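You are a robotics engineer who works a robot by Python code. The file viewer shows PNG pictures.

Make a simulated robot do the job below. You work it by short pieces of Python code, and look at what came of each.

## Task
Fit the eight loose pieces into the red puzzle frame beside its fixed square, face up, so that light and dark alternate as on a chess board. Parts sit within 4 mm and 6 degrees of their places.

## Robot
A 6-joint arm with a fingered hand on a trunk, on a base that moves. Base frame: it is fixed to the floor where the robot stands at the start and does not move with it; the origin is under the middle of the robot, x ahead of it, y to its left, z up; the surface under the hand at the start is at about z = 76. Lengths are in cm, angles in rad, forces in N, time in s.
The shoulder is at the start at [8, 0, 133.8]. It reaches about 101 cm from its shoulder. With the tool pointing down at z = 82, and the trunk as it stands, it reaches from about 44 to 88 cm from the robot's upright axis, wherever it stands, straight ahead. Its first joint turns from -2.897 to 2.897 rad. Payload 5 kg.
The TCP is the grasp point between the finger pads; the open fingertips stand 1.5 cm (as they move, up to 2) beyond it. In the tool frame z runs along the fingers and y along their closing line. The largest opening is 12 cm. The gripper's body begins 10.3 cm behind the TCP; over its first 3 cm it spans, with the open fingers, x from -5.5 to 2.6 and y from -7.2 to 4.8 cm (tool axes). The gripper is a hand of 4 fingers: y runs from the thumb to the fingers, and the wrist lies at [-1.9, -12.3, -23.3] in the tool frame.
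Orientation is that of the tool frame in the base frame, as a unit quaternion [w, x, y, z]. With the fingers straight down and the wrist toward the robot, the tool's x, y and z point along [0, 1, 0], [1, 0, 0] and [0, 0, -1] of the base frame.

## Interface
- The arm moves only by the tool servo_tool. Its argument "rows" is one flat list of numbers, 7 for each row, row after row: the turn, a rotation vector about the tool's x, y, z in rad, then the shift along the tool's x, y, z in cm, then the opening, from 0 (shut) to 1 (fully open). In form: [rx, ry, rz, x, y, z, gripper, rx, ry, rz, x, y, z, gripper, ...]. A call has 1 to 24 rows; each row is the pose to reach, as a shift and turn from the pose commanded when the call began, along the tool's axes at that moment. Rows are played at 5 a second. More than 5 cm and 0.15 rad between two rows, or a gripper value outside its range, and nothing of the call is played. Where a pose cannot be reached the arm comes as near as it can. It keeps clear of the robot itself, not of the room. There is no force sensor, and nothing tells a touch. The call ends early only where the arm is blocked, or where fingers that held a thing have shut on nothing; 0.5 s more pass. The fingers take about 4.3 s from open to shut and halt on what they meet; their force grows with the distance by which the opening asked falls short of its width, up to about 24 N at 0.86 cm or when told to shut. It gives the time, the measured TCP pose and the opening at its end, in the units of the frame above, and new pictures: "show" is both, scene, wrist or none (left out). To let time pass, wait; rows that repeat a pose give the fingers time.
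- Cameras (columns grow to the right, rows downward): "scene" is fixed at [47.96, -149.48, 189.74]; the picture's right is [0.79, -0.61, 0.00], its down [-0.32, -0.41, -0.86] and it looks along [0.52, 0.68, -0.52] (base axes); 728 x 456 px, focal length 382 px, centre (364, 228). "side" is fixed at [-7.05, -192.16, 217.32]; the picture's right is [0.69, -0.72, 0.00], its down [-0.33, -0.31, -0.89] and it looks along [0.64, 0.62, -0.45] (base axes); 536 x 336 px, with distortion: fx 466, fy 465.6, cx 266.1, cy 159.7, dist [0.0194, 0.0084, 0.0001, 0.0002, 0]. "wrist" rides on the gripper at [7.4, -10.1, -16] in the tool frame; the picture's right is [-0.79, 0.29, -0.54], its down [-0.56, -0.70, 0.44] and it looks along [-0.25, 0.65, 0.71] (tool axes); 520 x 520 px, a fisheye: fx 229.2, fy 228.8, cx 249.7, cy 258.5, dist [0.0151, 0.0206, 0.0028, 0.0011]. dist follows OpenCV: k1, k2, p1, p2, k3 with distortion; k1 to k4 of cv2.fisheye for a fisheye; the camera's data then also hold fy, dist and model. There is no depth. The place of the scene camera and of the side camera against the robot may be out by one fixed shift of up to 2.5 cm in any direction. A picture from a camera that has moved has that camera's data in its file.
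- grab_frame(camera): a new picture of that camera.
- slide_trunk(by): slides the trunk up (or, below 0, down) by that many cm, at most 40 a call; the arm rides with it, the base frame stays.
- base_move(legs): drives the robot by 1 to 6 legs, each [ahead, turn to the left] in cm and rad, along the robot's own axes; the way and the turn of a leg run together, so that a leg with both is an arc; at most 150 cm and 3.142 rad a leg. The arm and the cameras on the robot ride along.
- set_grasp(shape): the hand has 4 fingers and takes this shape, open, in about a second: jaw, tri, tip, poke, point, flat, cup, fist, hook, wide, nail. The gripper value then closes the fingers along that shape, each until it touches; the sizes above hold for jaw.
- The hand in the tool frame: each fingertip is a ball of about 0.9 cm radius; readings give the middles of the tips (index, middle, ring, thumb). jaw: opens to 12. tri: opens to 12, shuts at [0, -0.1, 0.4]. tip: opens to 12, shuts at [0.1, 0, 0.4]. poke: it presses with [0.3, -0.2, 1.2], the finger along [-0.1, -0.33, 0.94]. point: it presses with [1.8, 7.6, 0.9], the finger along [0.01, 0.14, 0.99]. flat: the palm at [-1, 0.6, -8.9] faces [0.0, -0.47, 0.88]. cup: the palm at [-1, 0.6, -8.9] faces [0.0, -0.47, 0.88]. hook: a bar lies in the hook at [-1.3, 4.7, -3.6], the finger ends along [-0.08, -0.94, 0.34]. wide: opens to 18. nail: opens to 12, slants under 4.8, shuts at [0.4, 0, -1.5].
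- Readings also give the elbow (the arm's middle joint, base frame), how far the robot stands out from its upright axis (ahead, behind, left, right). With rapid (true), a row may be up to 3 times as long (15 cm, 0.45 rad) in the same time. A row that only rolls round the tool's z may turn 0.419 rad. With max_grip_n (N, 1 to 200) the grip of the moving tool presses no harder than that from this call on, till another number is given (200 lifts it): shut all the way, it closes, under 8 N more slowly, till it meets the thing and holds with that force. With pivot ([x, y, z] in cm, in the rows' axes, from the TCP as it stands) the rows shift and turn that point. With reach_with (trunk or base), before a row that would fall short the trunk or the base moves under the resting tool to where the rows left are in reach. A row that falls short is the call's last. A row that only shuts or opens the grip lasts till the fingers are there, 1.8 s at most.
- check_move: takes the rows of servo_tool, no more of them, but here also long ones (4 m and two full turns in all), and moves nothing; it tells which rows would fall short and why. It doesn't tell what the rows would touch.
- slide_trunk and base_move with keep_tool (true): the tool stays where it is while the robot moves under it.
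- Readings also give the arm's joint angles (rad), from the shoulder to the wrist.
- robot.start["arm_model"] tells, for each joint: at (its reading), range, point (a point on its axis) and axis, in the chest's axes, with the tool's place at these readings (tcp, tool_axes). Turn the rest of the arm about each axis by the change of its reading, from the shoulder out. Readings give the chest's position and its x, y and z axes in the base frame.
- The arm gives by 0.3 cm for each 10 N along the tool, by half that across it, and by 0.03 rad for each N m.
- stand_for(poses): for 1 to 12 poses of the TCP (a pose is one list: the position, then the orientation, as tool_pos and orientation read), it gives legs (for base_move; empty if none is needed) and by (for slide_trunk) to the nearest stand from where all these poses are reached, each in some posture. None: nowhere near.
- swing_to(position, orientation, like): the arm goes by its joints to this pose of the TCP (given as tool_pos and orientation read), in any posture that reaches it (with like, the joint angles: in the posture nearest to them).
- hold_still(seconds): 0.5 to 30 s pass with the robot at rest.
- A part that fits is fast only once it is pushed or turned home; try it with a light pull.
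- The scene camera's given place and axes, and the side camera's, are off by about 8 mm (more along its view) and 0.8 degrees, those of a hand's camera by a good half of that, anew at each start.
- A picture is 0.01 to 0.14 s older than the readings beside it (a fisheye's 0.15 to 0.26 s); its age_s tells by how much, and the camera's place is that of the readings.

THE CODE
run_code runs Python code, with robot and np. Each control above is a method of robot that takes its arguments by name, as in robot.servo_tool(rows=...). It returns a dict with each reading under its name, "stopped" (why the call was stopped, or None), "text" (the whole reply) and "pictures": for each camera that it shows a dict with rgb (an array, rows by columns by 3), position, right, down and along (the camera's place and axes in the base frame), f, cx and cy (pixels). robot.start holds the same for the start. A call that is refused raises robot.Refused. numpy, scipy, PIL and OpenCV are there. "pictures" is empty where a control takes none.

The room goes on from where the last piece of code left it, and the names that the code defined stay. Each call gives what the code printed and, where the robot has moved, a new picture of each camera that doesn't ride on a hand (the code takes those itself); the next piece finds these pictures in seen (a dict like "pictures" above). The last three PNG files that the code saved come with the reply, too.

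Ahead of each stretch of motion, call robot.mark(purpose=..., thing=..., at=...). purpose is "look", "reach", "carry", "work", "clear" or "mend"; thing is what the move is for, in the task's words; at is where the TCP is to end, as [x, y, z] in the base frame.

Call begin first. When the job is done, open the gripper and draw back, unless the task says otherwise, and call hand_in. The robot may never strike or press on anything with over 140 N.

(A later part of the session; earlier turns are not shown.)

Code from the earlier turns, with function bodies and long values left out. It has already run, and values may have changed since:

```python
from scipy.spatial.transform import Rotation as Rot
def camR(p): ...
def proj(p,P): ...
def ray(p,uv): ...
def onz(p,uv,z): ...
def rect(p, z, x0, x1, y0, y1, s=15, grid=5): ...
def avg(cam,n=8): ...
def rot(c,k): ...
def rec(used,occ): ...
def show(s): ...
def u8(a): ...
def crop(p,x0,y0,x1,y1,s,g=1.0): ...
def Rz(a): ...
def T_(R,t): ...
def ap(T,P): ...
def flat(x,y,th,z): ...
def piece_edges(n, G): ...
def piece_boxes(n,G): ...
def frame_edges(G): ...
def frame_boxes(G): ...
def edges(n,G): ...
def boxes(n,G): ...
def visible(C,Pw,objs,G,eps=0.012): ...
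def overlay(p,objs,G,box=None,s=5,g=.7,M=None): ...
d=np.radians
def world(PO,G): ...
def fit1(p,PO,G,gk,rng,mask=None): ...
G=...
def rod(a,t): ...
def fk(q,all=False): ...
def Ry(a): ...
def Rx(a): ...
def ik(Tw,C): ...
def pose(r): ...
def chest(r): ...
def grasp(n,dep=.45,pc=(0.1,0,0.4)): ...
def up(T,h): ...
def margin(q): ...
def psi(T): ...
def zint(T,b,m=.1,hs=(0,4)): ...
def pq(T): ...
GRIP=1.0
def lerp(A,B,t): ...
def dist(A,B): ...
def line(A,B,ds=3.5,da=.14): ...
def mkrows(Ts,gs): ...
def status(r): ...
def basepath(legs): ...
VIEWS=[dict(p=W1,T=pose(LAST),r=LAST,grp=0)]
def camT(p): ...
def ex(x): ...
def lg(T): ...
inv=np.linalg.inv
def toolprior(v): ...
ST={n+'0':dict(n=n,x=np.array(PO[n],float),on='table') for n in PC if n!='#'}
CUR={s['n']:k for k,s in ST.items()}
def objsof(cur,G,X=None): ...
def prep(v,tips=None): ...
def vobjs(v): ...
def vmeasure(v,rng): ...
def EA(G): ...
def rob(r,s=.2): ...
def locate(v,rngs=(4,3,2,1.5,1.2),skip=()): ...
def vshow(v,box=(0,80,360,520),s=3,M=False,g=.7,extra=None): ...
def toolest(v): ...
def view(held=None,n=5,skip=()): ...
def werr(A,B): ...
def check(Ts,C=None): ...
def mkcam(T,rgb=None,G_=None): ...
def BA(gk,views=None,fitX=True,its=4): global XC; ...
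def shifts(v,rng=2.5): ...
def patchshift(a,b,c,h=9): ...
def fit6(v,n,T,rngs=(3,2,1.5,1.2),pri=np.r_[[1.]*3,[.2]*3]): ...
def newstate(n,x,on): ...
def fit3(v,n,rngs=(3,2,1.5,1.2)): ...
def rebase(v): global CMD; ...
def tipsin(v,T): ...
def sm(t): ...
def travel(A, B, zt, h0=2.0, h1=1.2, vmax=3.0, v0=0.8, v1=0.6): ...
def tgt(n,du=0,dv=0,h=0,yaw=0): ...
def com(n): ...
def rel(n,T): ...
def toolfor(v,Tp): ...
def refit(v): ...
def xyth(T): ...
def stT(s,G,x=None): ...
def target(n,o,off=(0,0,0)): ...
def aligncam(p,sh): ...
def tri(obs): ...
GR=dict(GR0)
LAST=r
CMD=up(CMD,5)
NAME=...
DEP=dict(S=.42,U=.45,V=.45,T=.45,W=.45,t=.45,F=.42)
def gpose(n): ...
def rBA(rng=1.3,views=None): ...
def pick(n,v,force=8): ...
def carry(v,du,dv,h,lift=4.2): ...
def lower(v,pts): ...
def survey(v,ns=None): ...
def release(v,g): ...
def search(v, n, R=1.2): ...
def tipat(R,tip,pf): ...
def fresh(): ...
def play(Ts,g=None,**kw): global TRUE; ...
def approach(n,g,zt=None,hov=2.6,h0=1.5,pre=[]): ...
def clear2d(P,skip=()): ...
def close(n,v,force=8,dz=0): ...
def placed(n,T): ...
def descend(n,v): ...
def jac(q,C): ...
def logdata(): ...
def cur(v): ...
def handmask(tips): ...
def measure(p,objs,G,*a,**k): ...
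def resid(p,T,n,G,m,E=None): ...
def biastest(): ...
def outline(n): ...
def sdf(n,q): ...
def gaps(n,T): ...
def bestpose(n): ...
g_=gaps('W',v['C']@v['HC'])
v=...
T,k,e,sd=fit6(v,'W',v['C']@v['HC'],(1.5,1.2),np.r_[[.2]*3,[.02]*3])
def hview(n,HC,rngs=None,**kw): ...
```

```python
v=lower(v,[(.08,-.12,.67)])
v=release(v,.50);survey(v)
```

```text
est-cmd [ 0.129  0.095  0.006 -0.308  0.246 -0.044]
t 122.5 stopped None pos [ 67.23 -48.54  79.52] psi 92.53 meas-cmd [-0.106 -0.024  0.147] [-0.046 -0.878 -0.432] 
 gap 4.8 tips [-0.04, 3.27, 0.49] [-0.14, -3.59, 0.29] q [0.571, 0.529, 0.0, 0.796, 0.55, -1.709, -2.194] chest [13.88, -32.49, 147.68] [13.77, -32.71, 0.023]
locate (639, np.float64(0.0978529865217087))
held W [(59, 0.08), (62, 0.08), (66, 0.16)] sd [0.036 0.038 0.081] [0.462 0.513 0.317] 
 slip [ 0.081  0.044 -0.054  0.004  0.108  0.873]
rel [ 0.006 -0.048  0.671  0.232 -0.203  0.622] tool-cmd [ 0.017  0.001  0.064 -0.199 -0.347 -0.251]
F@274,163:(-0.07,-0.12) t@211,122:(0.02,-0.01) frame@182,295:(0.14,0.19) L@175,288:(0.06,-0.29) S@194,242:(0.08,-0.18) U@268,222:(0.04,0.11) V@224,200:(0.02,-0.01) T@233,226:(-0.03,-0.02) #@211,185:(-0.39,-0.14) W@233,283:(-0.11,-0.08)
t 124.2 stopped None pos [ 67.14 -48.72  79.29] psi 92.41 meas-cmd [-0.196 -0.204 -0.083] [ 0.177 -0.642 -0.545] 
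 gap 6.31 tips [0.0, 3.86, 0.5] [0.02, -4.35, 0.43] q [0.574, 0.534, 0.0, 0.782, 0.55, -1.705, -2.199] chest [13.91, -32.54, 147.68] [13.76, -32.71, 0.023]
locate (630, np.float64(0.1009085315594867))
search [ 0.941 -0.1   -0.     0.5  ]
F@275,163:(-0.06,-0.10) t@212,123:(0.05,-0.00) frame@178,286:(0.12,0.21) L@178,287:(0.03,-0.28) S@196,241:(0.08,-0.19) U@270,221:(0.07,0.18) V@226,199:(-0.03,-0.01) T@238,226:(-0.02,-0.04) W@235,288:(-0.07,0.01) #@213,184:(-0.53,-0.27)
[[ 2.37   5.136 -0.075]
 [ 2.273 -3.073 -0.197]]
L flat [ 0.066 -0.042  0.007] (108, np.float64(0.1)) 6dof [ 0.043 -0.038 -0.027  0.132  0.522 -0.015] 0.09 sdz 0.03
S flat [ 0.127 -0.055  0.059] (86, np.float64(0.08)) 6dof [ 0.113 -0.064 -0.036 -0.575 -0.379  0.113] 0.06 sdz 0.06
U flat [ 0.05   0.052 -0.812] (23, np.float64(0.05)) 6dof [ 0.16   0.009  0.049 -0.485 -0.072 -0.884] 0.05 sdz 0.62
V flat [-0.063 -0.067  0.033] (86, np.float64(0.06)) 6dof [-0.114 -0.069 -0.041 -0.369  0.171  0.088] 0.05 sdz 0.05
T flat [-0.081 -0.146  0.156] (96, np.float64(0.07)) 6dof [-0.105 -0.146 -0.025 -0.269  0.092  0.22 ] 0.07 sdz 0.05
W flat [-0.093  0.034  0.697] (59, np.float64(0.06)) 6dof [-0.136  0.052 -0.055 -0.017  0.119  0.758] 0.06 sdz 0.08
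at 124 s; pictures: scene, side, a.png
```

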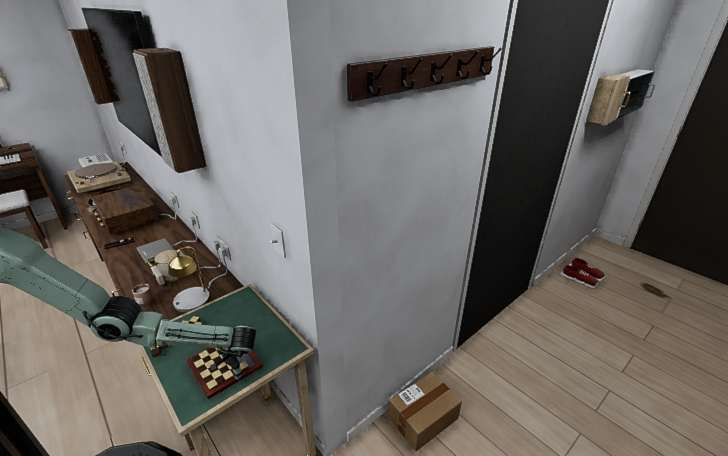

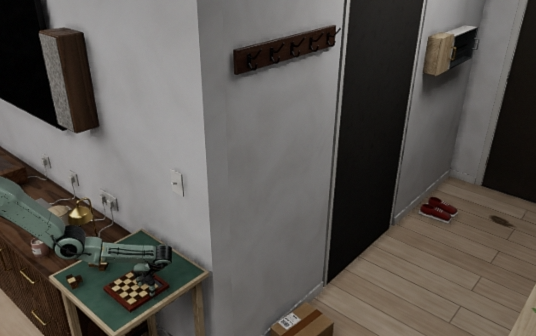

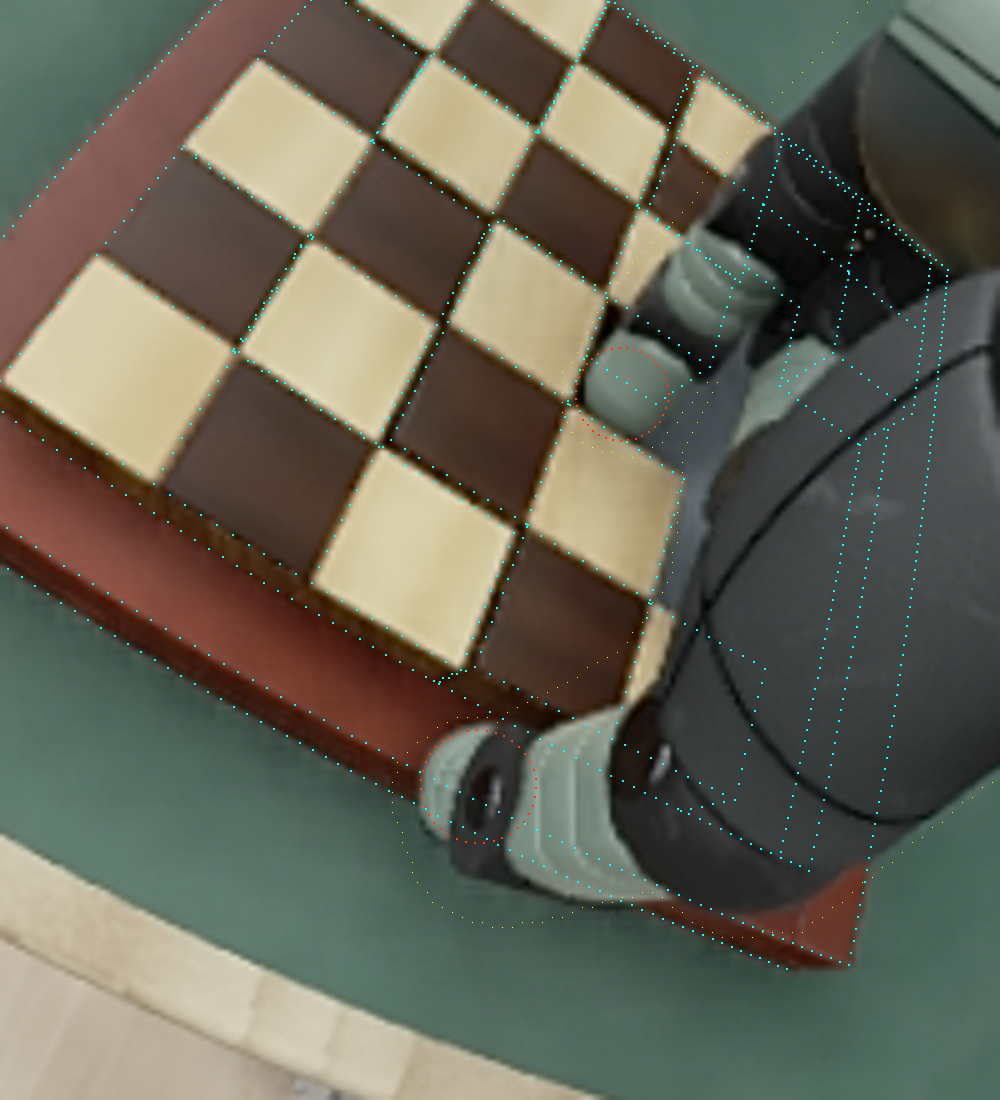

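```python
rebase(v);F=objsof(CUR,G)['frame']
def sh(T,a): B=T.copy();B[:3,3]+=F[:3,:3]@np.array(a,float);return B
Ts=[sh(CMD,[.25,-.18,0]),sh(CMD,[.44,-.36,-.05])]
robot.mark(purpose='work',thing=NAME['W'],at=Ts[-1][:3,3].tolist())
play(Ts);fresh();ST[CUR['W']]['x']=xyth(tgt('W',.03,-.08));v=view(skip=('W',));print(search(v,'W',.4));survey(v);print(werr(toolest(v),CMD),tipsin(v,vobjs(v)['W']))
vshow(v,(130,200,330,420),5).save('a.png')
```

```text
est-cmd [-0.12  -0.154 -0.123  0.14  -0.577 -0.304]
t 125.1 stopped None pos [ 67.08 -49.14  79.3 ] psi 92.64 meas-cmd [ 0.205 -0.015  0.099] [ 0.152 -0.064 -0.012] 
 gap 6.07 tips [0.0, 3.86, 0.5] [-0.02, -3.9, 0.32] q [0.581, 0.541, 0.0, 0.766, 0.545, -1.707, -2.21] chest [13.91, -32.52, 147.68] [13.77, -32.71, 0.023]
locate (625, np.float64(0.08733997225999246))
[ 0.932 -0.    -0.1    0.5  ]
L flat [ 0.063 -0.046  0.018] (100, np.float64(0.08)) 6dof [ 0.044 -0.043 -0.019  0.093  0.472  0.002] 0.06 sdz 0.03
S flat [ 0.119 -0.059  0.006] (89, np.float64(0.07)) 6dof [ 0.112 -0.06  -0.014 -0.092 -0.112  0.009] 0.06 sdz 0.06
U flat [ 0.02   0.044 -0.226] (19, np.float64(0.02)) 6dof [-0.017  0.055 -0.023  0.07   0.102 -0.222] 0.01 sdz 0.62
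V flat [-0.069 -0.061 -0.15 ] (82, np.float64(0.07)) 6dof [-0.146 -0.056 -0.06   0.147 -0.008 -0.159] 0.06 sdz 0.05
T flat [-0.085 -0.147  0.094] (93, np.float64(0.07)) 6dof [-0.099 -0.15  -0.02  -0.41   0.139  0.154] 0.05 sdz 0.05
W flat [ 0.011 -0.002  1.066] (49, np.float64(0.06)) 6dof [-0.034  0.017 -0.061 -0.299  0.246  1.358] 0.06 sdz 0.10
[ 0.136  0.103  0.036 -0.002 -0.012  0.127] [[ 2.192  4.899 -0.089]
 [ 2.105 -2.862 -0.09 ]]
at 125 s; pictures: scene, side, a.png
```

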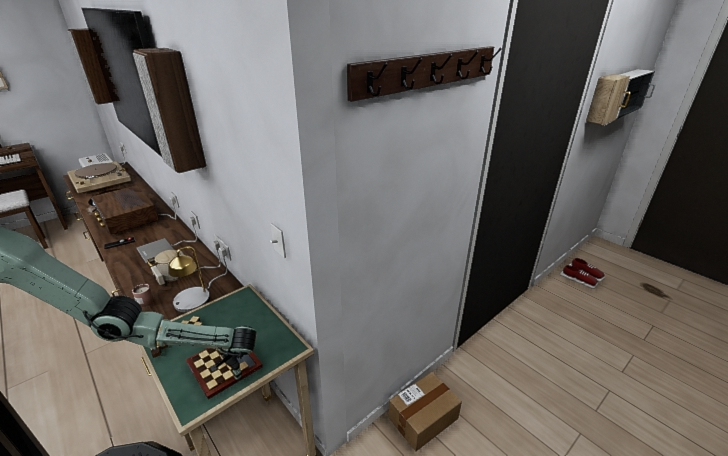

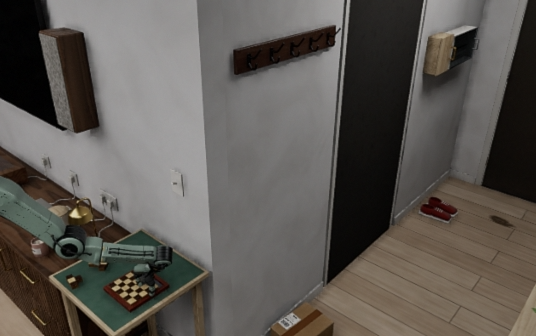

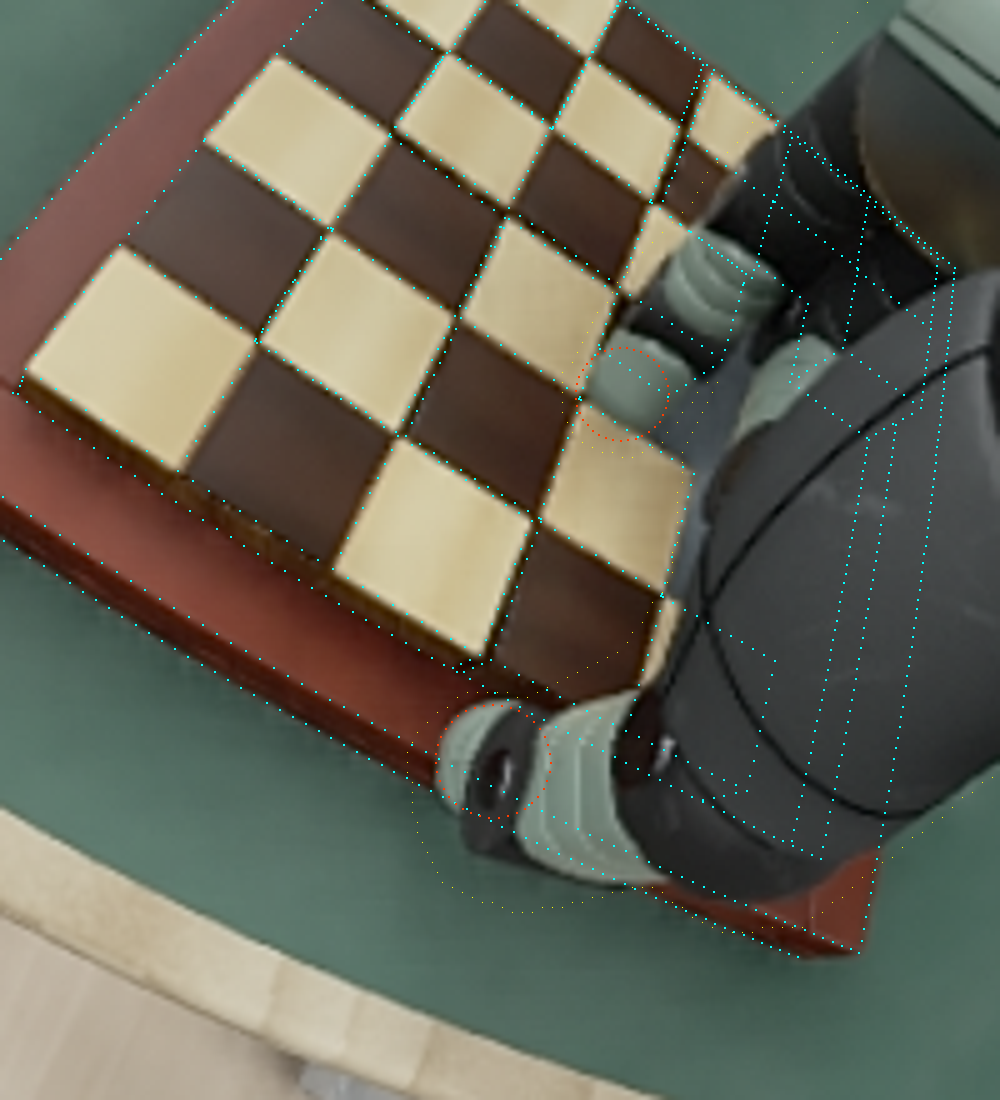

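```python
rebase(v);Ts=[sh(CMD,[.11,-.18,0])]
robot.mark(purpose='work',thing=NAME['W'],at=Ts[-1][:3,3].tolist())
play(Ts);fresh();ST[CUR['W']]['x']=xyth(tgt('W',.07,-.12));v=view(skip=('W',));survey(v);print(werr(toolest(v),CMD),tipsin(v,vobjs(v)['W']))
vshow(v,(130,200,330,420),5).save('a.png')
```

```text
est-cmd [ 0.136  0.103  0.036 -0.002 -0.012  0.127]
t 125.8 stopped None pos [ 66.74 -49.13  79.24] psi 92.52 meas-cmd [-0.095  0.011  0.003] [ 0.264  0.181 -0.25 ] 
 gap 6.16 tips [-0.04, 4.0, 0.44] [-0.04, -4.24, 0.3] q [0.585, 0.538, 0.0, 0.771, 0.546, -1.71, -2.21] chest [13.94, -32.53, 147.68] [13.77, -32.71, 0.023]
locate (607, np.float64(0.08094845692323956))
L flat [ 0.064 -0.05   0.022] (93, np.float64(0.07)) 6dof [ 0.059 -0.049 -0.004  0.025  0.118  0.011] 0.06 sdz 0.03
S flat [ 0.118 -0.059 -0.069] (85, np.float64(0.07)) 6dof [ 0.1   -0.063 -0.027 -0.301 -0.104 -0.014] 0.06 sdz 0.06
U flat [ 0.015  0.063 -0.417] (17, np.float64(0.06)) 6dof [-0.02   0.092  0.028  0.889 -0.386 -0.577] 0.04 sdz 0.64
V flat [-0.072 -0.065 -0.178] (83, np.float64(0.07)) 6dof [-0.128 -0.061 -0.043  0.13  -0.005 -0.2  ] 0.05 sdz 0.05
T flat [-0.09  -0.144  0.091] (87, np.float64(0.06)) 6dof [-0.162 -0.133 -0.062 -0.12   0.149  0.099] 0.05 sdz 0.05
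W flat [ 0.051 -0.025  1.487] (49, np.float64(0.09)) 6dof [-0.026  0.009 -0.102 -0.051  0.612  1.809] 0.07 sdz 0.15
[-0.015  0.028 -0.033  0.047  0.198 -0.028] [[ 2.083  5.    -0.055]
 [ 1.906 -3.239 -0.115]]
at 126 s; pictures: scene, side, a.png
```

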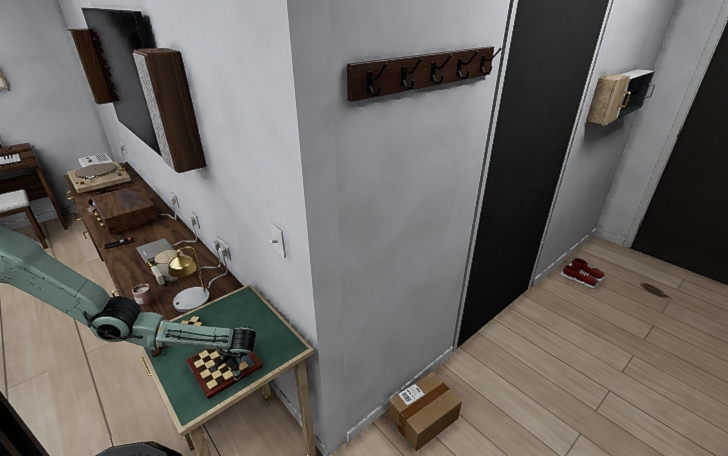

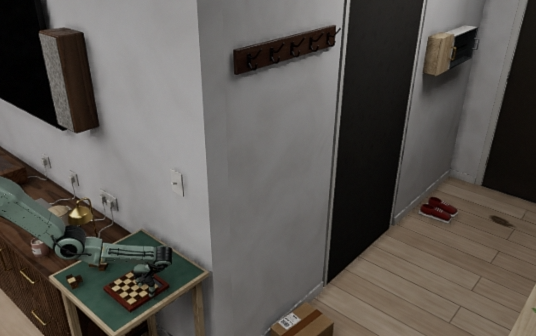

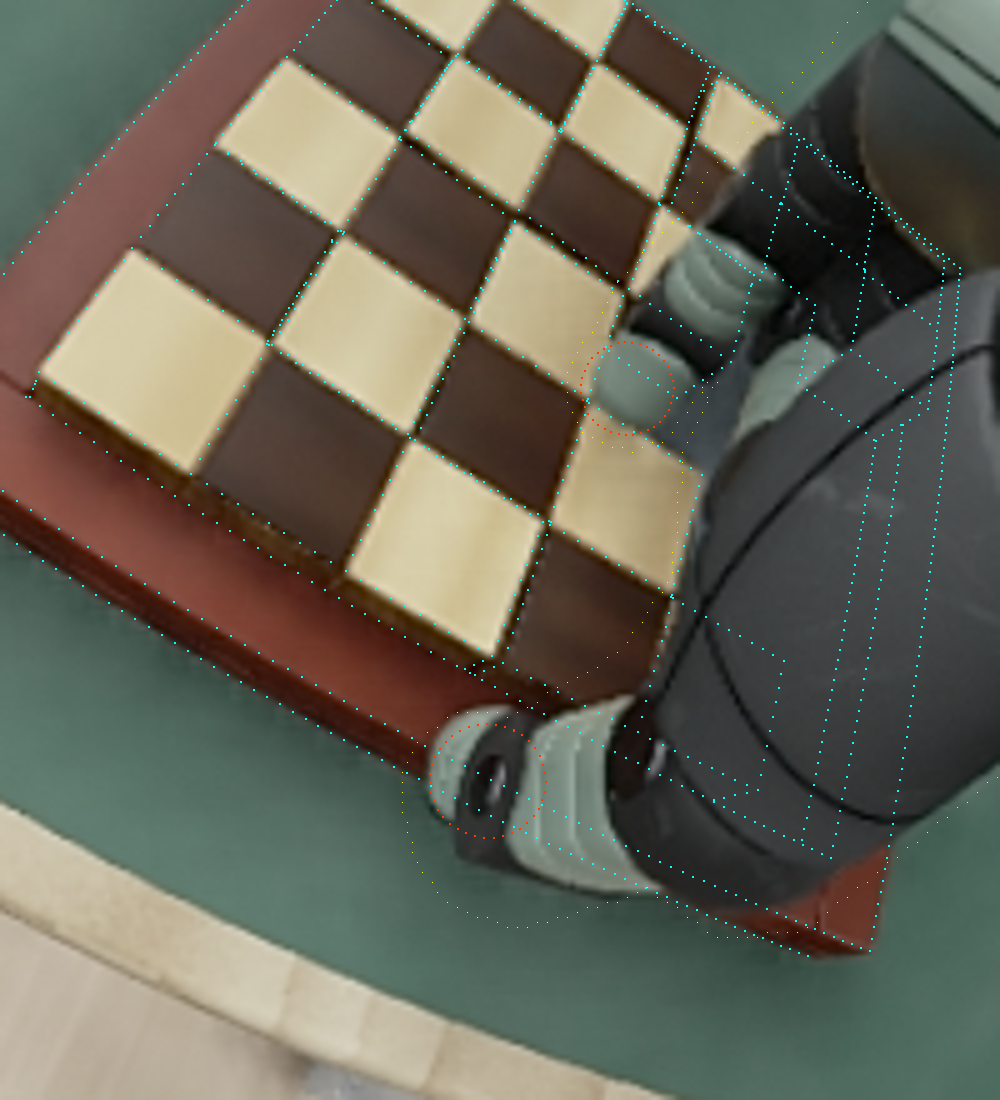

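```python
rebase(v);GR['t']=(0,.22,180,0,3);DEP['t']=.40;PCN=(0,-.2,.42)
v=approach('t',.80,zt=CMD[2,3]+3.2,h0=1.2,pre=[sh(CMD,[-.15,.3,.5])])
```

```text
est-cmd [-0.015  0.028 -0.033  0.047  0.198 -0.028]
rows 14 min margin 0.15 at 4
rows 1 min margin 0.57 at 0
t 129.1 stopped None pos [ 48.79 -19.67  80.73] psi 82.43 meas-cmd [-0.08  -0.23   0.004] [ 0.335 -0.137  0.124] 
 gap 9.6 tips [0.03, 5.67, 0.47] [0.0, -5.78, 0.27] q [0.024, -0.262, 0.0, 1.845, 0.648, -1.499, -1.456] chest [13.93, -32.53, 147.68] [13.77, -32.71, 0.023]
locate (386, np.float64(0.11360847500167678))
F@328,365:(-0.06,-0.00) t@220,318:(0.03,0.02) frame@310,474:(-0.08,-0.05) U@356,484:(0.05,-0.01) V@311,498:(-0.05,0.08) T@327,493:(-0.04,0.29) #@291,496:(-0.11,0.29)
tool-cmd [-0.148 -0.2   -0.013  0.121  0.168  0.233]
[[-5.653  0.442  2.147]
 [ 5.797  0.519  2.327]]
at 129 s; pictures: scene, side, a.png
```

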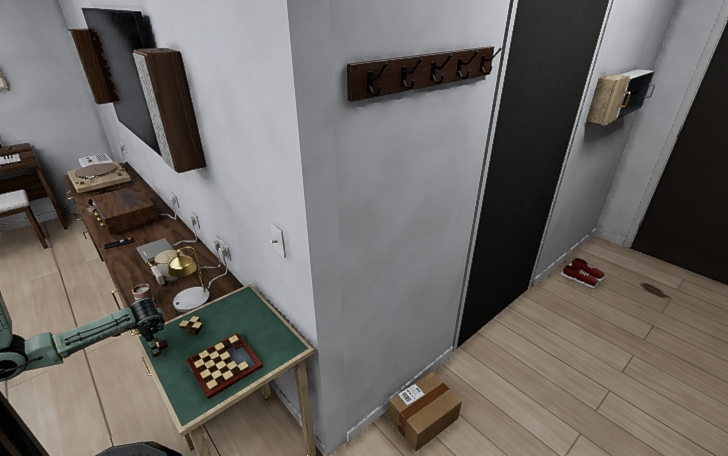

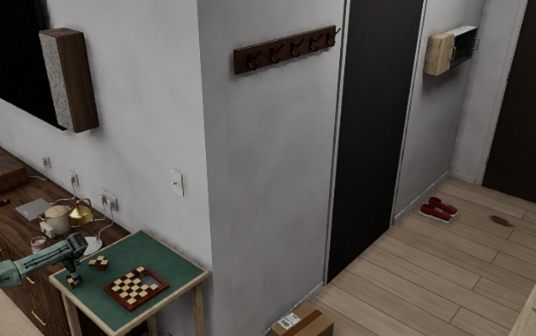

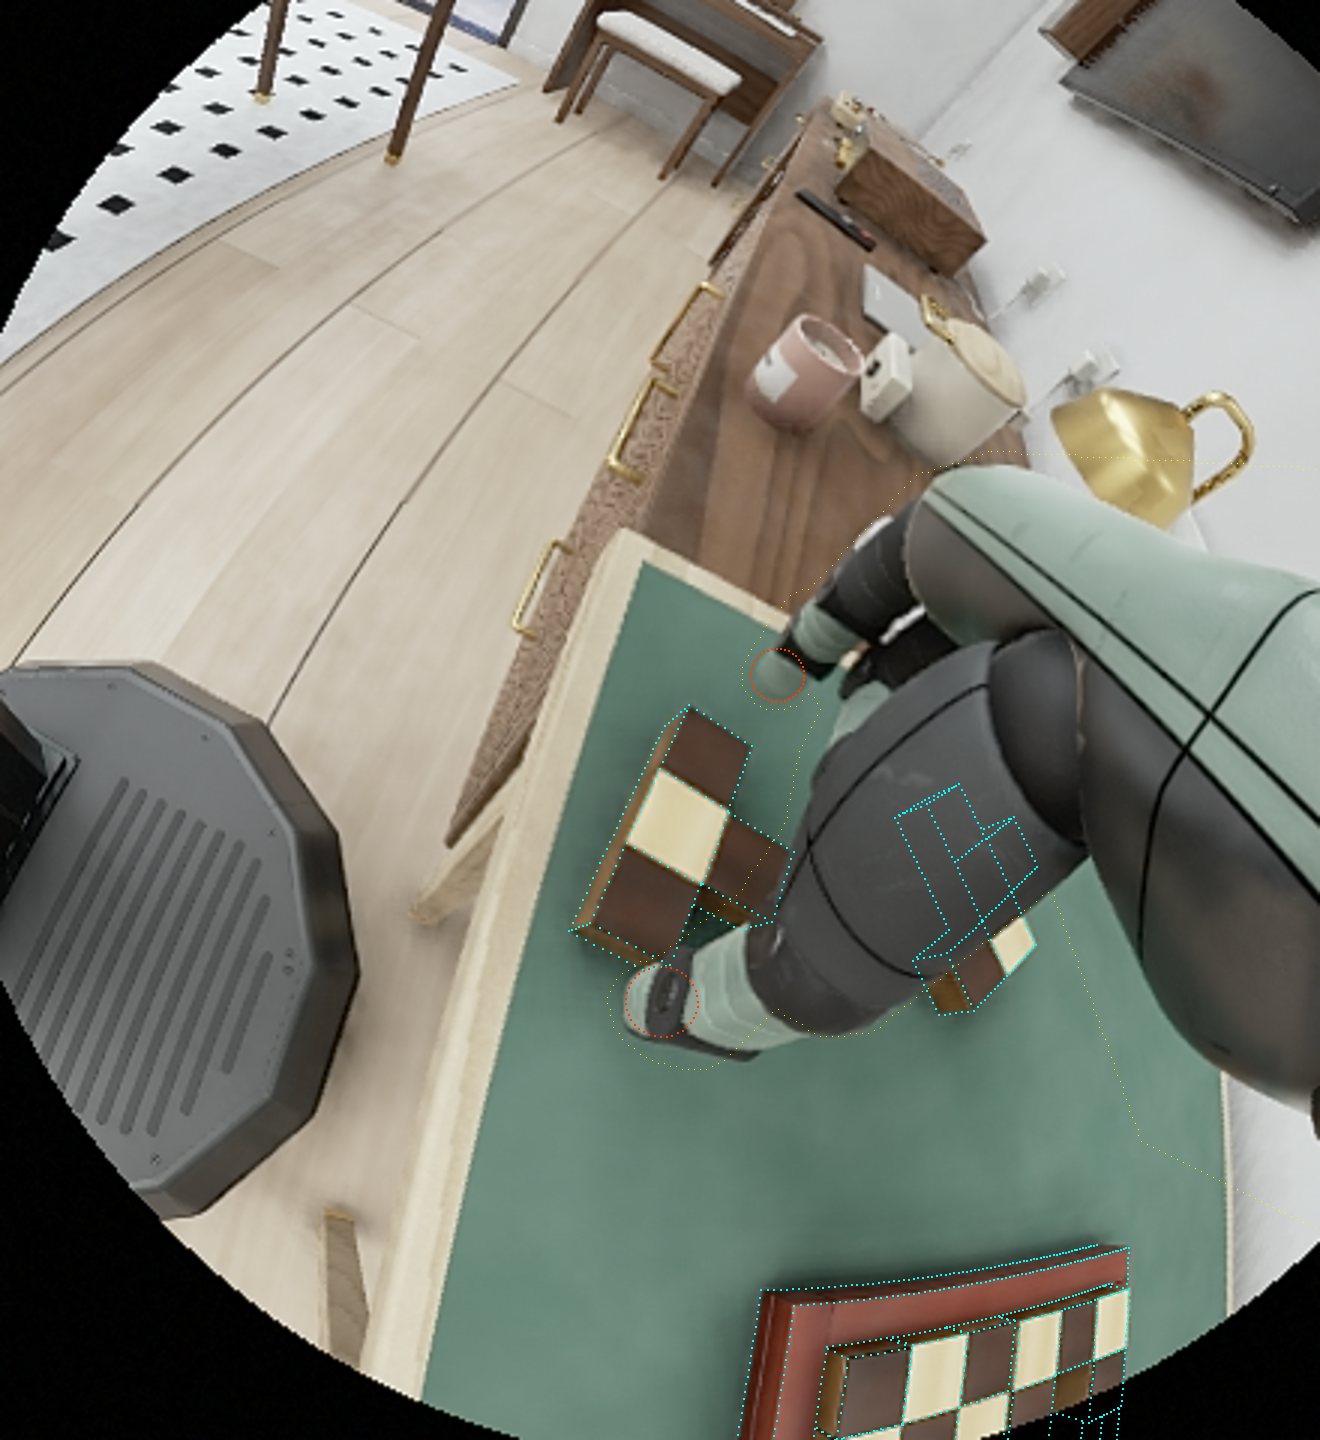

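```python
DEP['t']=.43
v,ok=descend('t',v)
if ok: v=close('t',v)
```

```text
est-cmd [-0.148 -0.2   -0.013  0.121  0.168  0.233]
t 130.2 stopped None pos [ 48.82 -19.34  78.18] psi 82.09 meas-cmd [-0.05   0.1    0.084] [ 0.213 -0.244 -0.219] 
 gap 9.6 tips [0.03, 5.67, 0.47] [0.0, -5.78, 0.27] q [0.007, -0.255, 0.0, 1.768, 0.648, -1.429, -1.482] chest [13.9, -32.53, 147.68] [13.76, -32.71, 0.023]
locate (251, np.float64(0.09385646597035548))
F@337,364:(-0.05,-0.05) t@227,309:(-0.03,0.29) frame@334,477:(0.03,-0.02) U@372,481:(-0.01,0.03) V@329,497:(-0.05,0.09) T@343,490:(-0.17,0.40) #@308,503:(-0.02,0.35)
tool-goal [ 0.049  0.187  0.35   0.095 -0.107 -0.092]
[[-6.062  0.619 -0.119]
 [ 5.388  0.631  0.059]]
bias [-0.025 -0.048  0.055 -0.429 -0.716 -0.057] (113, np.float64(0.07457594242254692))
at 130 s; pictures: scene, side, a.png
```

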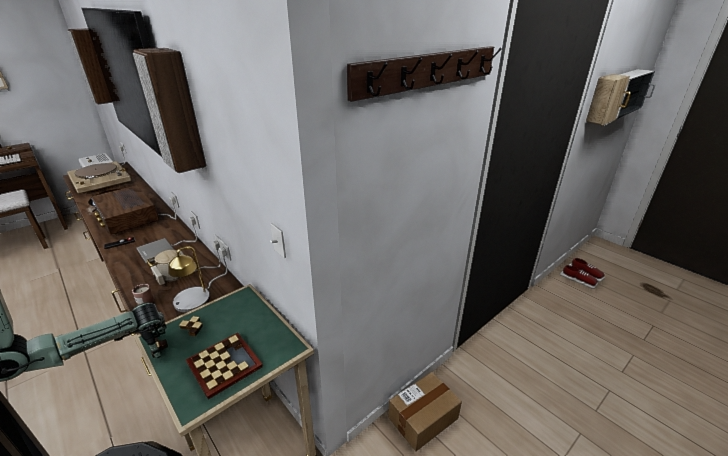

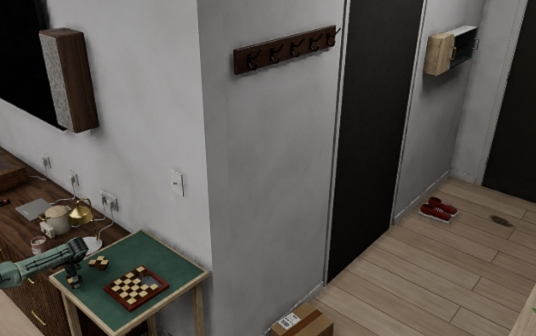

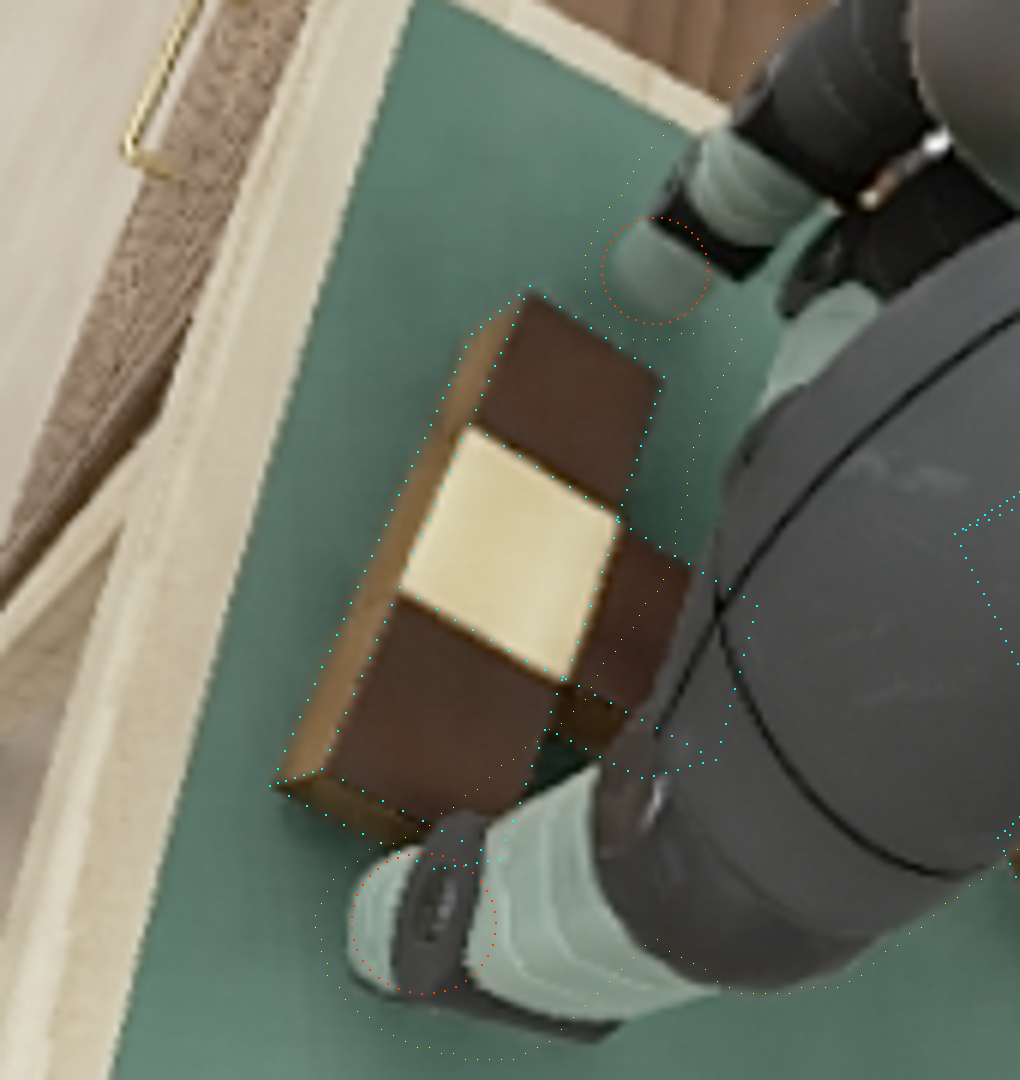

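```python
locate(v,(1.5,1.2));e=werr(toolest(v),gpose('t'));print(e,tipsin(v,vobjs(v)['t']))
rebase(v);B=up(CMD,-max(.25,e[2]));play([B])
v=view();print(werr(toolest(v),gpose('t')),tipsin(v,vobjs(v)['t']))
if abs(werr(toolest(v),gpose('t'))[2])<.13: v=close('t',v)
```

```text
[ 0.04   0.202  0.367  0.065 -0.06  -0.132] [[-6.076  0.612 -0.106]
 [ 5.374  0.616  0.08 ]]
est-cmd [ 0.04   0.202  0.367  0.065 -0.06  -0.132]
t 130.6 stopped None pos [ 48.71 -19.29  77.97] psi 82.09 meas-cmd [-0.2   -0.052 -0.126] [ 0.156 -0.07  -0.087] 
 gap 9.6 tips [0.03, 5.67, 0.47] [0.0, -5.78, 0.27] q [0.005, -0.255, 0.0, 1.759, 0.648, -1.421, -1.485] chest [13.93, -32.53, 147.68] [13.77, -32.71, 0.023]
locate (322, np.float64(0.1006157587568552))
[-0.079  0.19  -0.005  0.057 -0.062 -0.098] [[-6.048  0.492 -0.479]
 [ 5.402  0.503 -0.292]]
t 132.1 stopped None pos [ 48.71 -19.29  77.98] psi 82.09 meas-cmd [-0.2   -0.052 -0.116] [ 0.148 -0.184 -0.087] 
 gap 7.88 tips [0.01, 4.89, 0.49] [0.08, -4.85, 0.4] q [0.005, -0.255, 0.0, 1.759, 0.649, -1.419, -1.485] chest [13.92, -32.53, 147.68] [13.76, -32.71, 0.023]
locate (241, np.float64(0.09361062020956008))
held t [(75, 0.09), (104, 0.09), (105, 0.09)] sd [0.037 0.023 0.064] [0.388 0.589 0.206] 
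 slip [ 0.09   0.491  0.165 -0.264 -0.595  0.126]
moved [ 0.067  0.562  0.084 -0.174 -0.595  0.119]
[[-4.77   0.491 -0.655]
 [ 4.97   0.384 -0.605]]
at 132 s; pictures: scene, side, b.png
```

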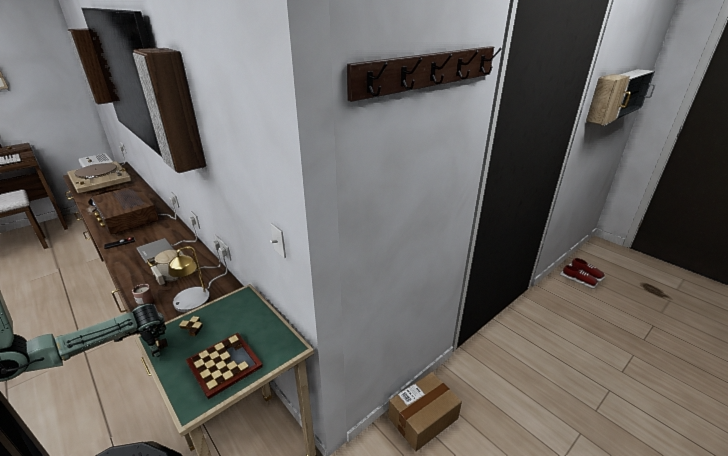

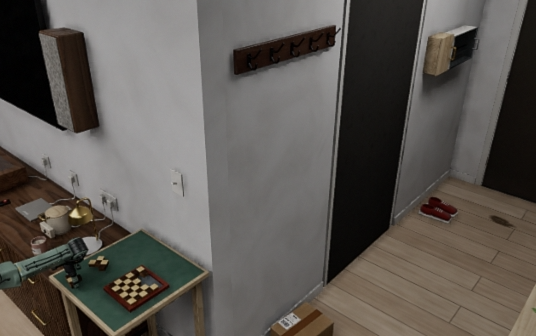

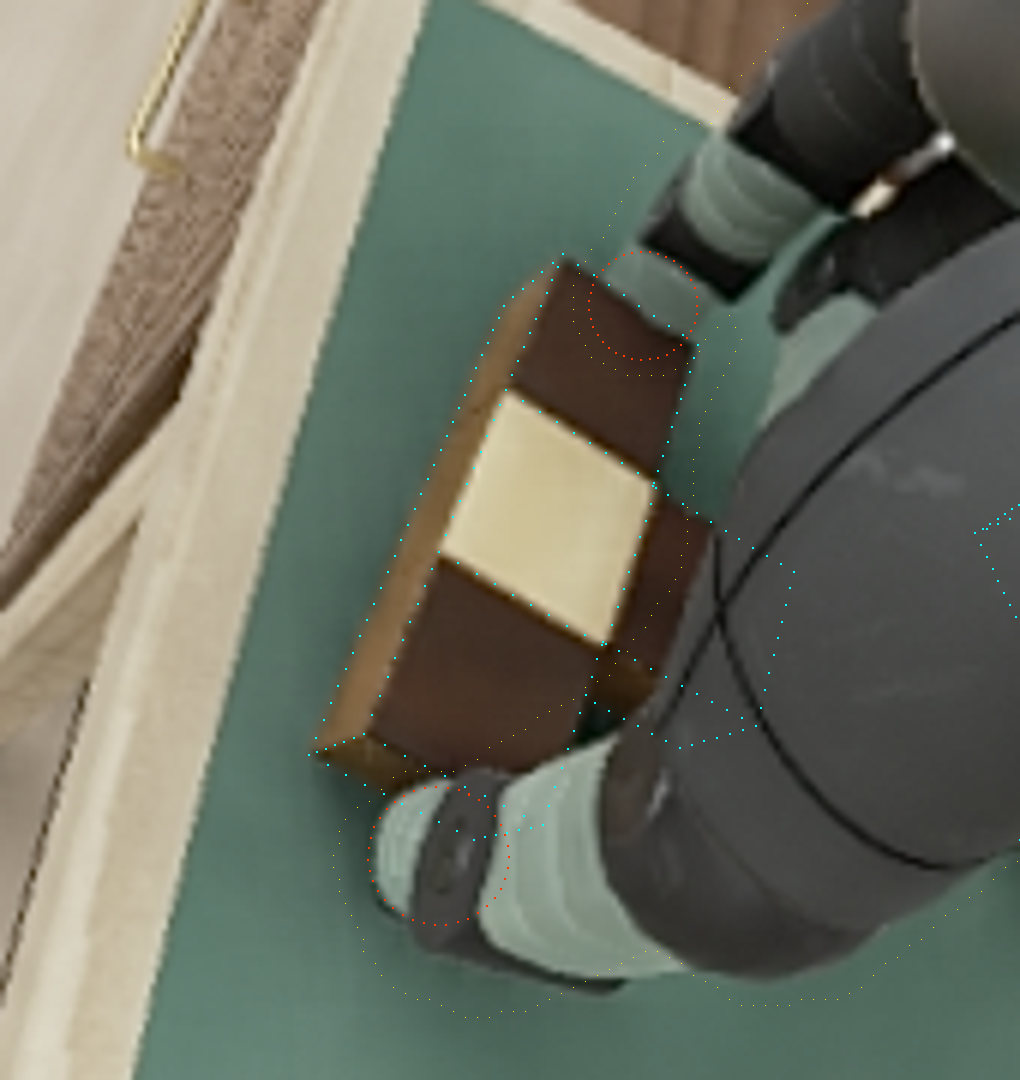

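```python
v=carry(v,-.3,.22,2.45);survey(v)
```

```text
est-cmd [-0.142  0.058 -0.086  0.081 -0.002  0.027]
rows 23 min margin 0.51 at 21
t 133.3 stopped None pos [ 51.17 -21.82  82.19] psi 65.87 meas-cmd [-21.719  24.738   1.009] [ -0.855  -0.154 153.605] 
 gap 7.82 tips [0.01, 4.89, 0.49] [0.08, -4.85, 0.4] q [0.089, -0.295, 0.0, 1.913, 0.616, -1.395, -1.253] chest [13.92, -32.53, 147.68] [13.77, -32.71, 0.023]
locate (565, np.float64(0.09947728020897267))
held t [(109, 0.1), (109, 0.09), (109, 0.1)] sd [0.025 0.017 0.046] [0.317 0.526 0.181] 
 slip [-0.021 -0.008  0.033  0.636 -0.205 -0.346]
rel [-26.301 -20.075   3.315   0.841  -0.952 154.091] tool-cmd [-21.846  24.938   0.83   -0.834   0.034 154.442]
frame@320,446:(0.01,-0.07) S@312,503:(0.11,-0.13) U@358,433:(-0.01,-0.01) V@311,463:(-0.05,0.05) T@333,467:(0.01,0.11) W@341,496:(0.10,0.05) #@298,454:(-0.01,0.14) t@231,307:(-0.01,0.02)
[[-4.78   0.479 -0.742]
 [ 4.959  0.431 -0.581]]
L not seen
S flat [ 0.117 -0.034  0.074] (26, np.float64(0.14)) 6dof [-0.484 -0.913  0.877 -3.494 -4.424 -3.478] 0.12 sdz 0.20
U flat [ 0.011  0.06  -0.272] (135, np.float64(0.07)) 6dof [ 0.059  0.189 -0.085  0.174 -0.139 -0.251] 0.07 sdz 0.08
V flat [-0.071 -0.074 -0.155] (82, np.float64(0.09)) 6dof [-0.081 -0.068 -0.003  0.18   0.526  0.32 ] 0.07 sdz 0.07
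T flat [-0.076 -0.143  0.029] (129, np.float64(0.09)) 6dof [ 0.022  0.02  -0.135  0.191  0.091  0.151] 0.08 sdz 0.05
W flat [0.069 0.    1.669] (27, np.float64(0.07)) 6dof [ 0.202  0.18  -0.157  0.053  0.133  1.605] 0.07 sdz 0.43
at 133 s; pictures: scene, side, a.png, b.png
```

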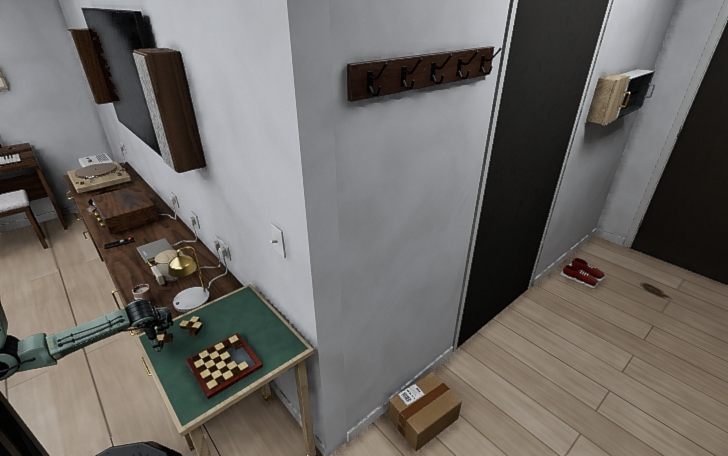

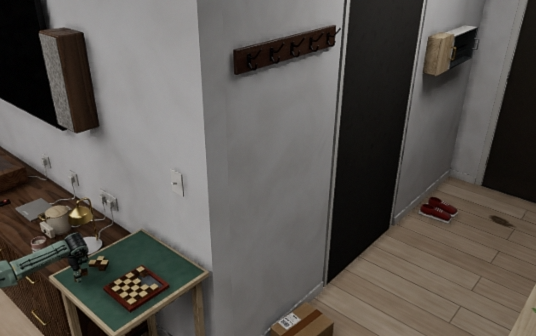

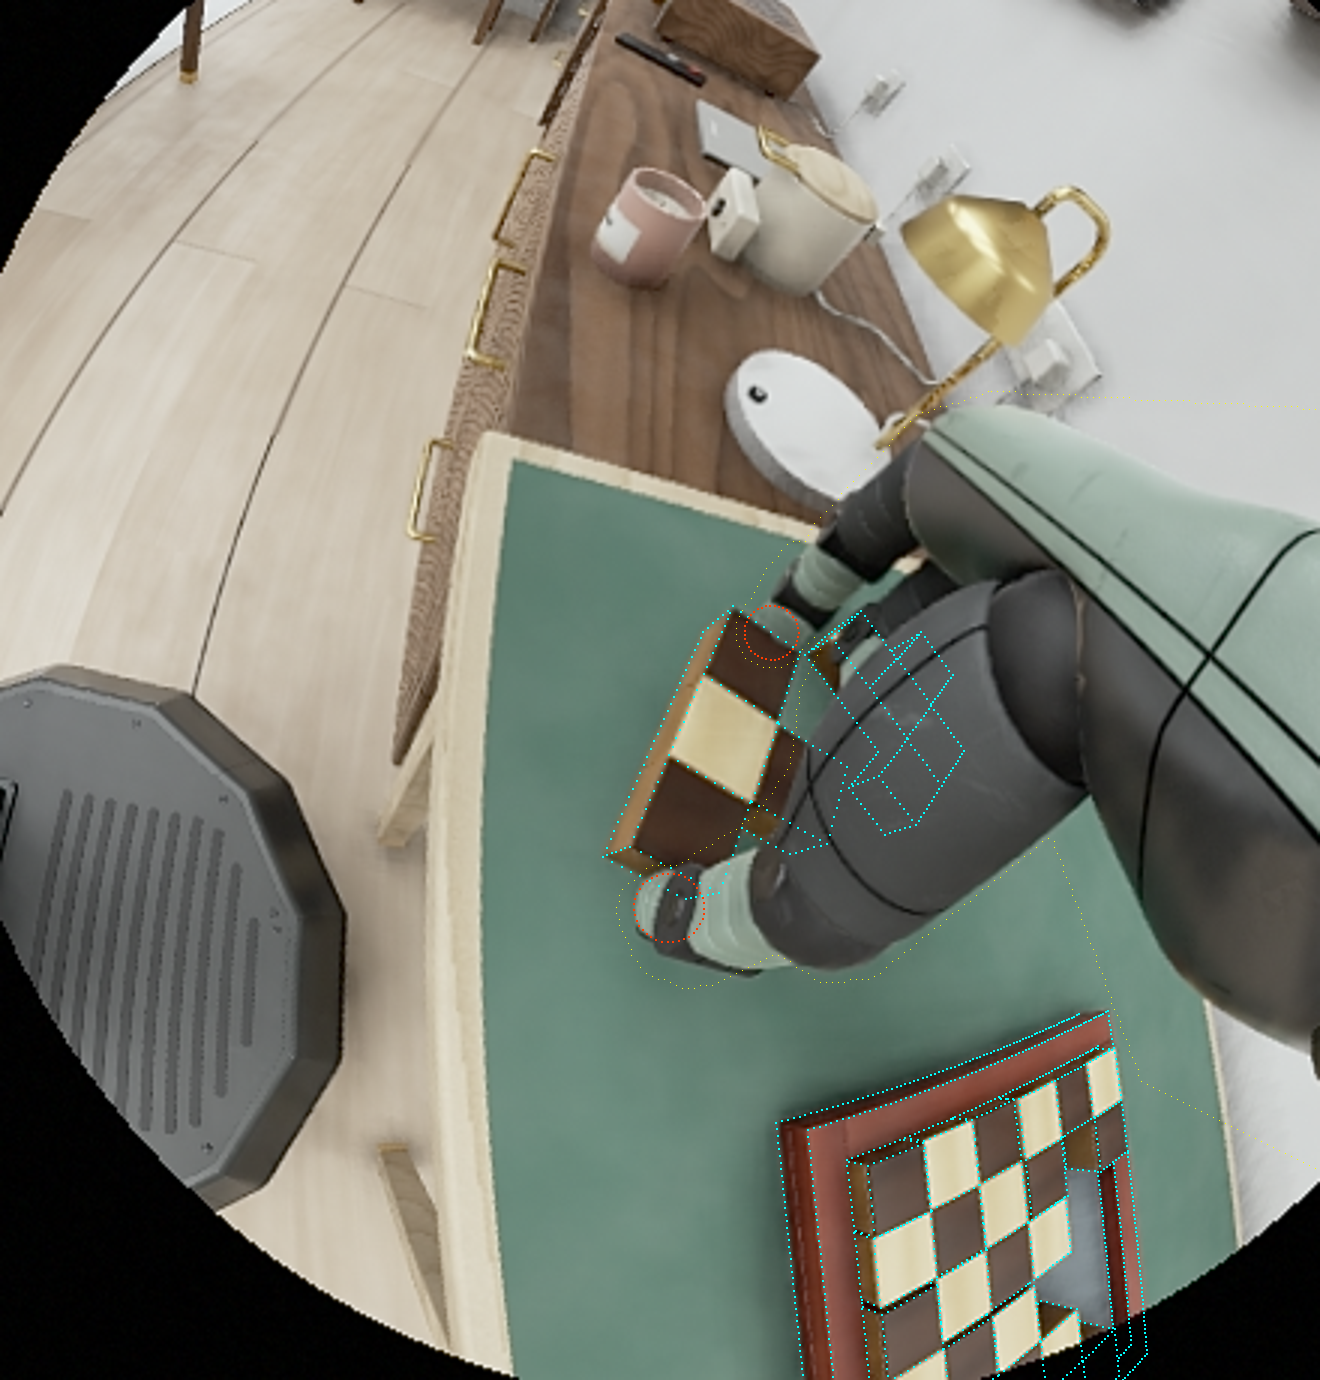

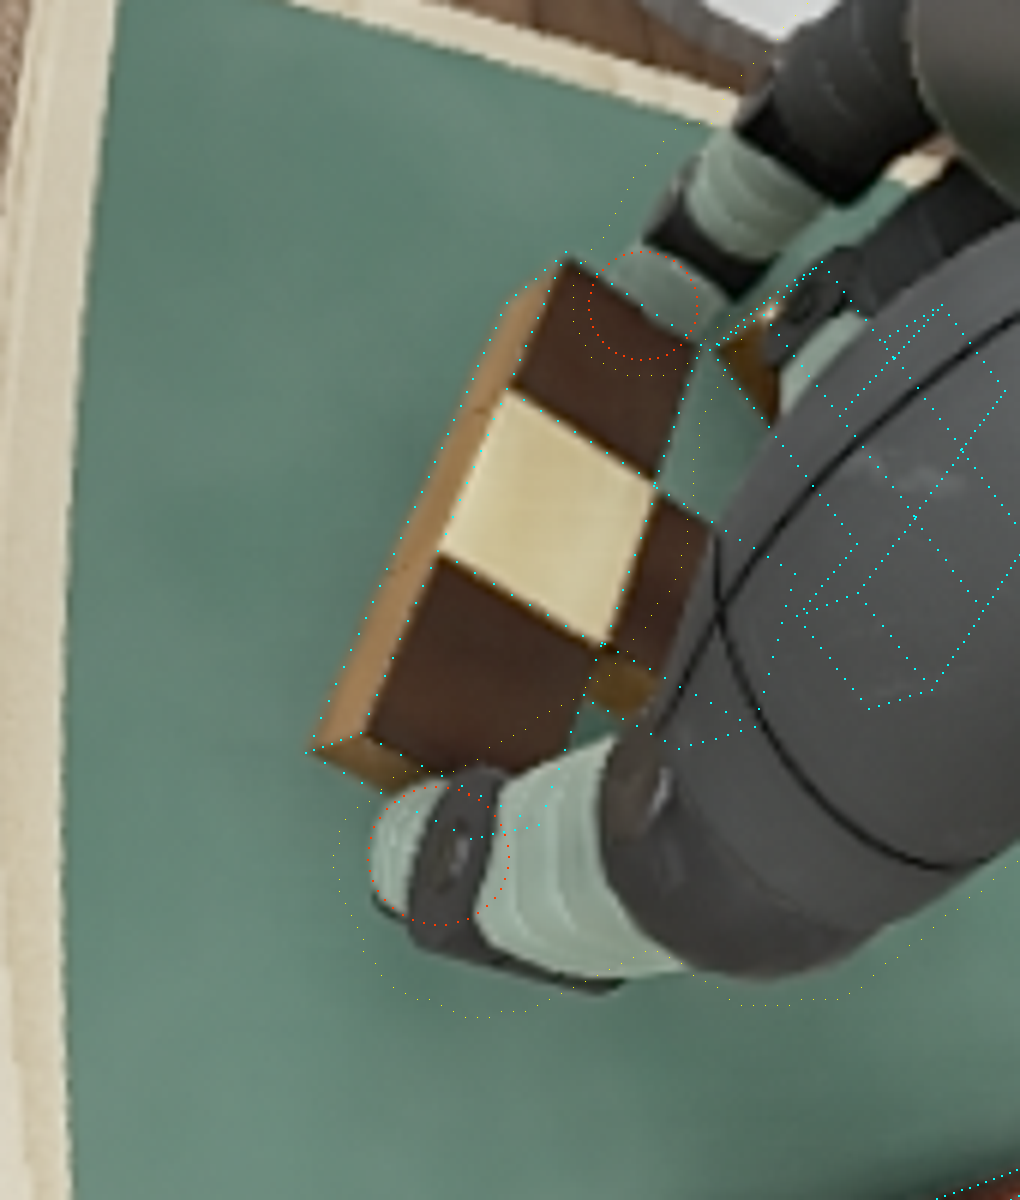

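```python
print(LAST['text'])
rebase(v)
def travel2(A,B,zt,n,p=2.):
    pa,pb=d(psi(A)),d(psi(B));Ra=Rz(-pa)@A[:3,:3];Rb=Rz(-pb)@B[:3,:3];rv=Rot.from_matrix(Rb@Ra.T).as_rotvec();out=[]
    for s in np.arange(1,n+1)/n:
        a=1-(1-s)**p;out.append(T_(Rz(pa+(pb-pa)*s)@Rot.from_rotvec(rv*s).as_matrix()@Ra,np.r_[A[:2,3]*(1-a)+B[:2,3]*a,np.interp(s,[0,.1,.85,1],[A[2,3],zt,zt,B[2,3]+.5])]))
    return out+[B]
B=toolfor(v,tgt('t',-.3,.22,2.45));Ts=travel2(CMD,B,82.2,19);check(Ts);print([round(ik(T,chest(LAST))[1],2) for T in Ts])
print(robot.check_move(rows=mkrows(Ts,[GRIP]*len(Ts)))['text'])
```

```text
clock: 133.3
tool_pos: [51.17, -21.82, 82.19]
orientation: [0.001, 0.209, 0.978, 0.004]
finger_gap: 7.82
shape: tip
fingertips: [[0.01, 4.89, 0.49], [-1.08, -0.31, -7.01], [-3.33, -0.52, -7.65], [0.08, -4.85, 0.4]]
joint angles: [0.089, -0.295, 0.0, 1.913, 0.616, -1.395, -1.253]
elbow: [13.69, -31.83, 107.41]
out of reach, approached as far as the arm can: row 4 (row 4: the arm would meet the robot's body; short by 0.7 cm and 0.052 rad)
joints allow a turn about the tool's z of: [0.0, -1.047]
trunk travel left (down, up): [-75.7, 8.3]
robot x, y, heading: [13.77, -32.71, 0.023]
stands out: [44.3, 29.6, 33.8, 33.8]
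chest position: [13.92, -32.53, 147.68]
chest axes: [[0.9997, 0.0261, 0.0], [-0.0261, 0.9997, 0.0], [0.0, 0.0, 1.0]]
est-cmd [-21.846  24.938   0.83   -0.834   0.034 154.442]
rows 20 min margin 0.51 at 18
[np.float64(-0.28), np.float64(-0.26), np.float64(-0.24), np.float64(-0.22), np.float64(-0.2), np.float64(-0.18), np.float64(-0.16), np.float64(-0.14), np.float64(-0.11), np.float64(-0.09), np.float64(-0.06), np.float64(-0.03), np.float64(0.01), np.float64(0.05), np.float64(0.09), np.float64(0.13), np.float64(0.17), np.float64(0.22), np.float64(0.26), np.float64(0.27)]
every row is in reach
fingertips at the last pose, as now bent (base frame): [[72.8, -52.1, 80.6], [71.4, -46.9, 88.2], [69.2, -46.8, 88.8], [72.5, -42.4, 80.8]]
at 133 s; pictures: scene, side
```

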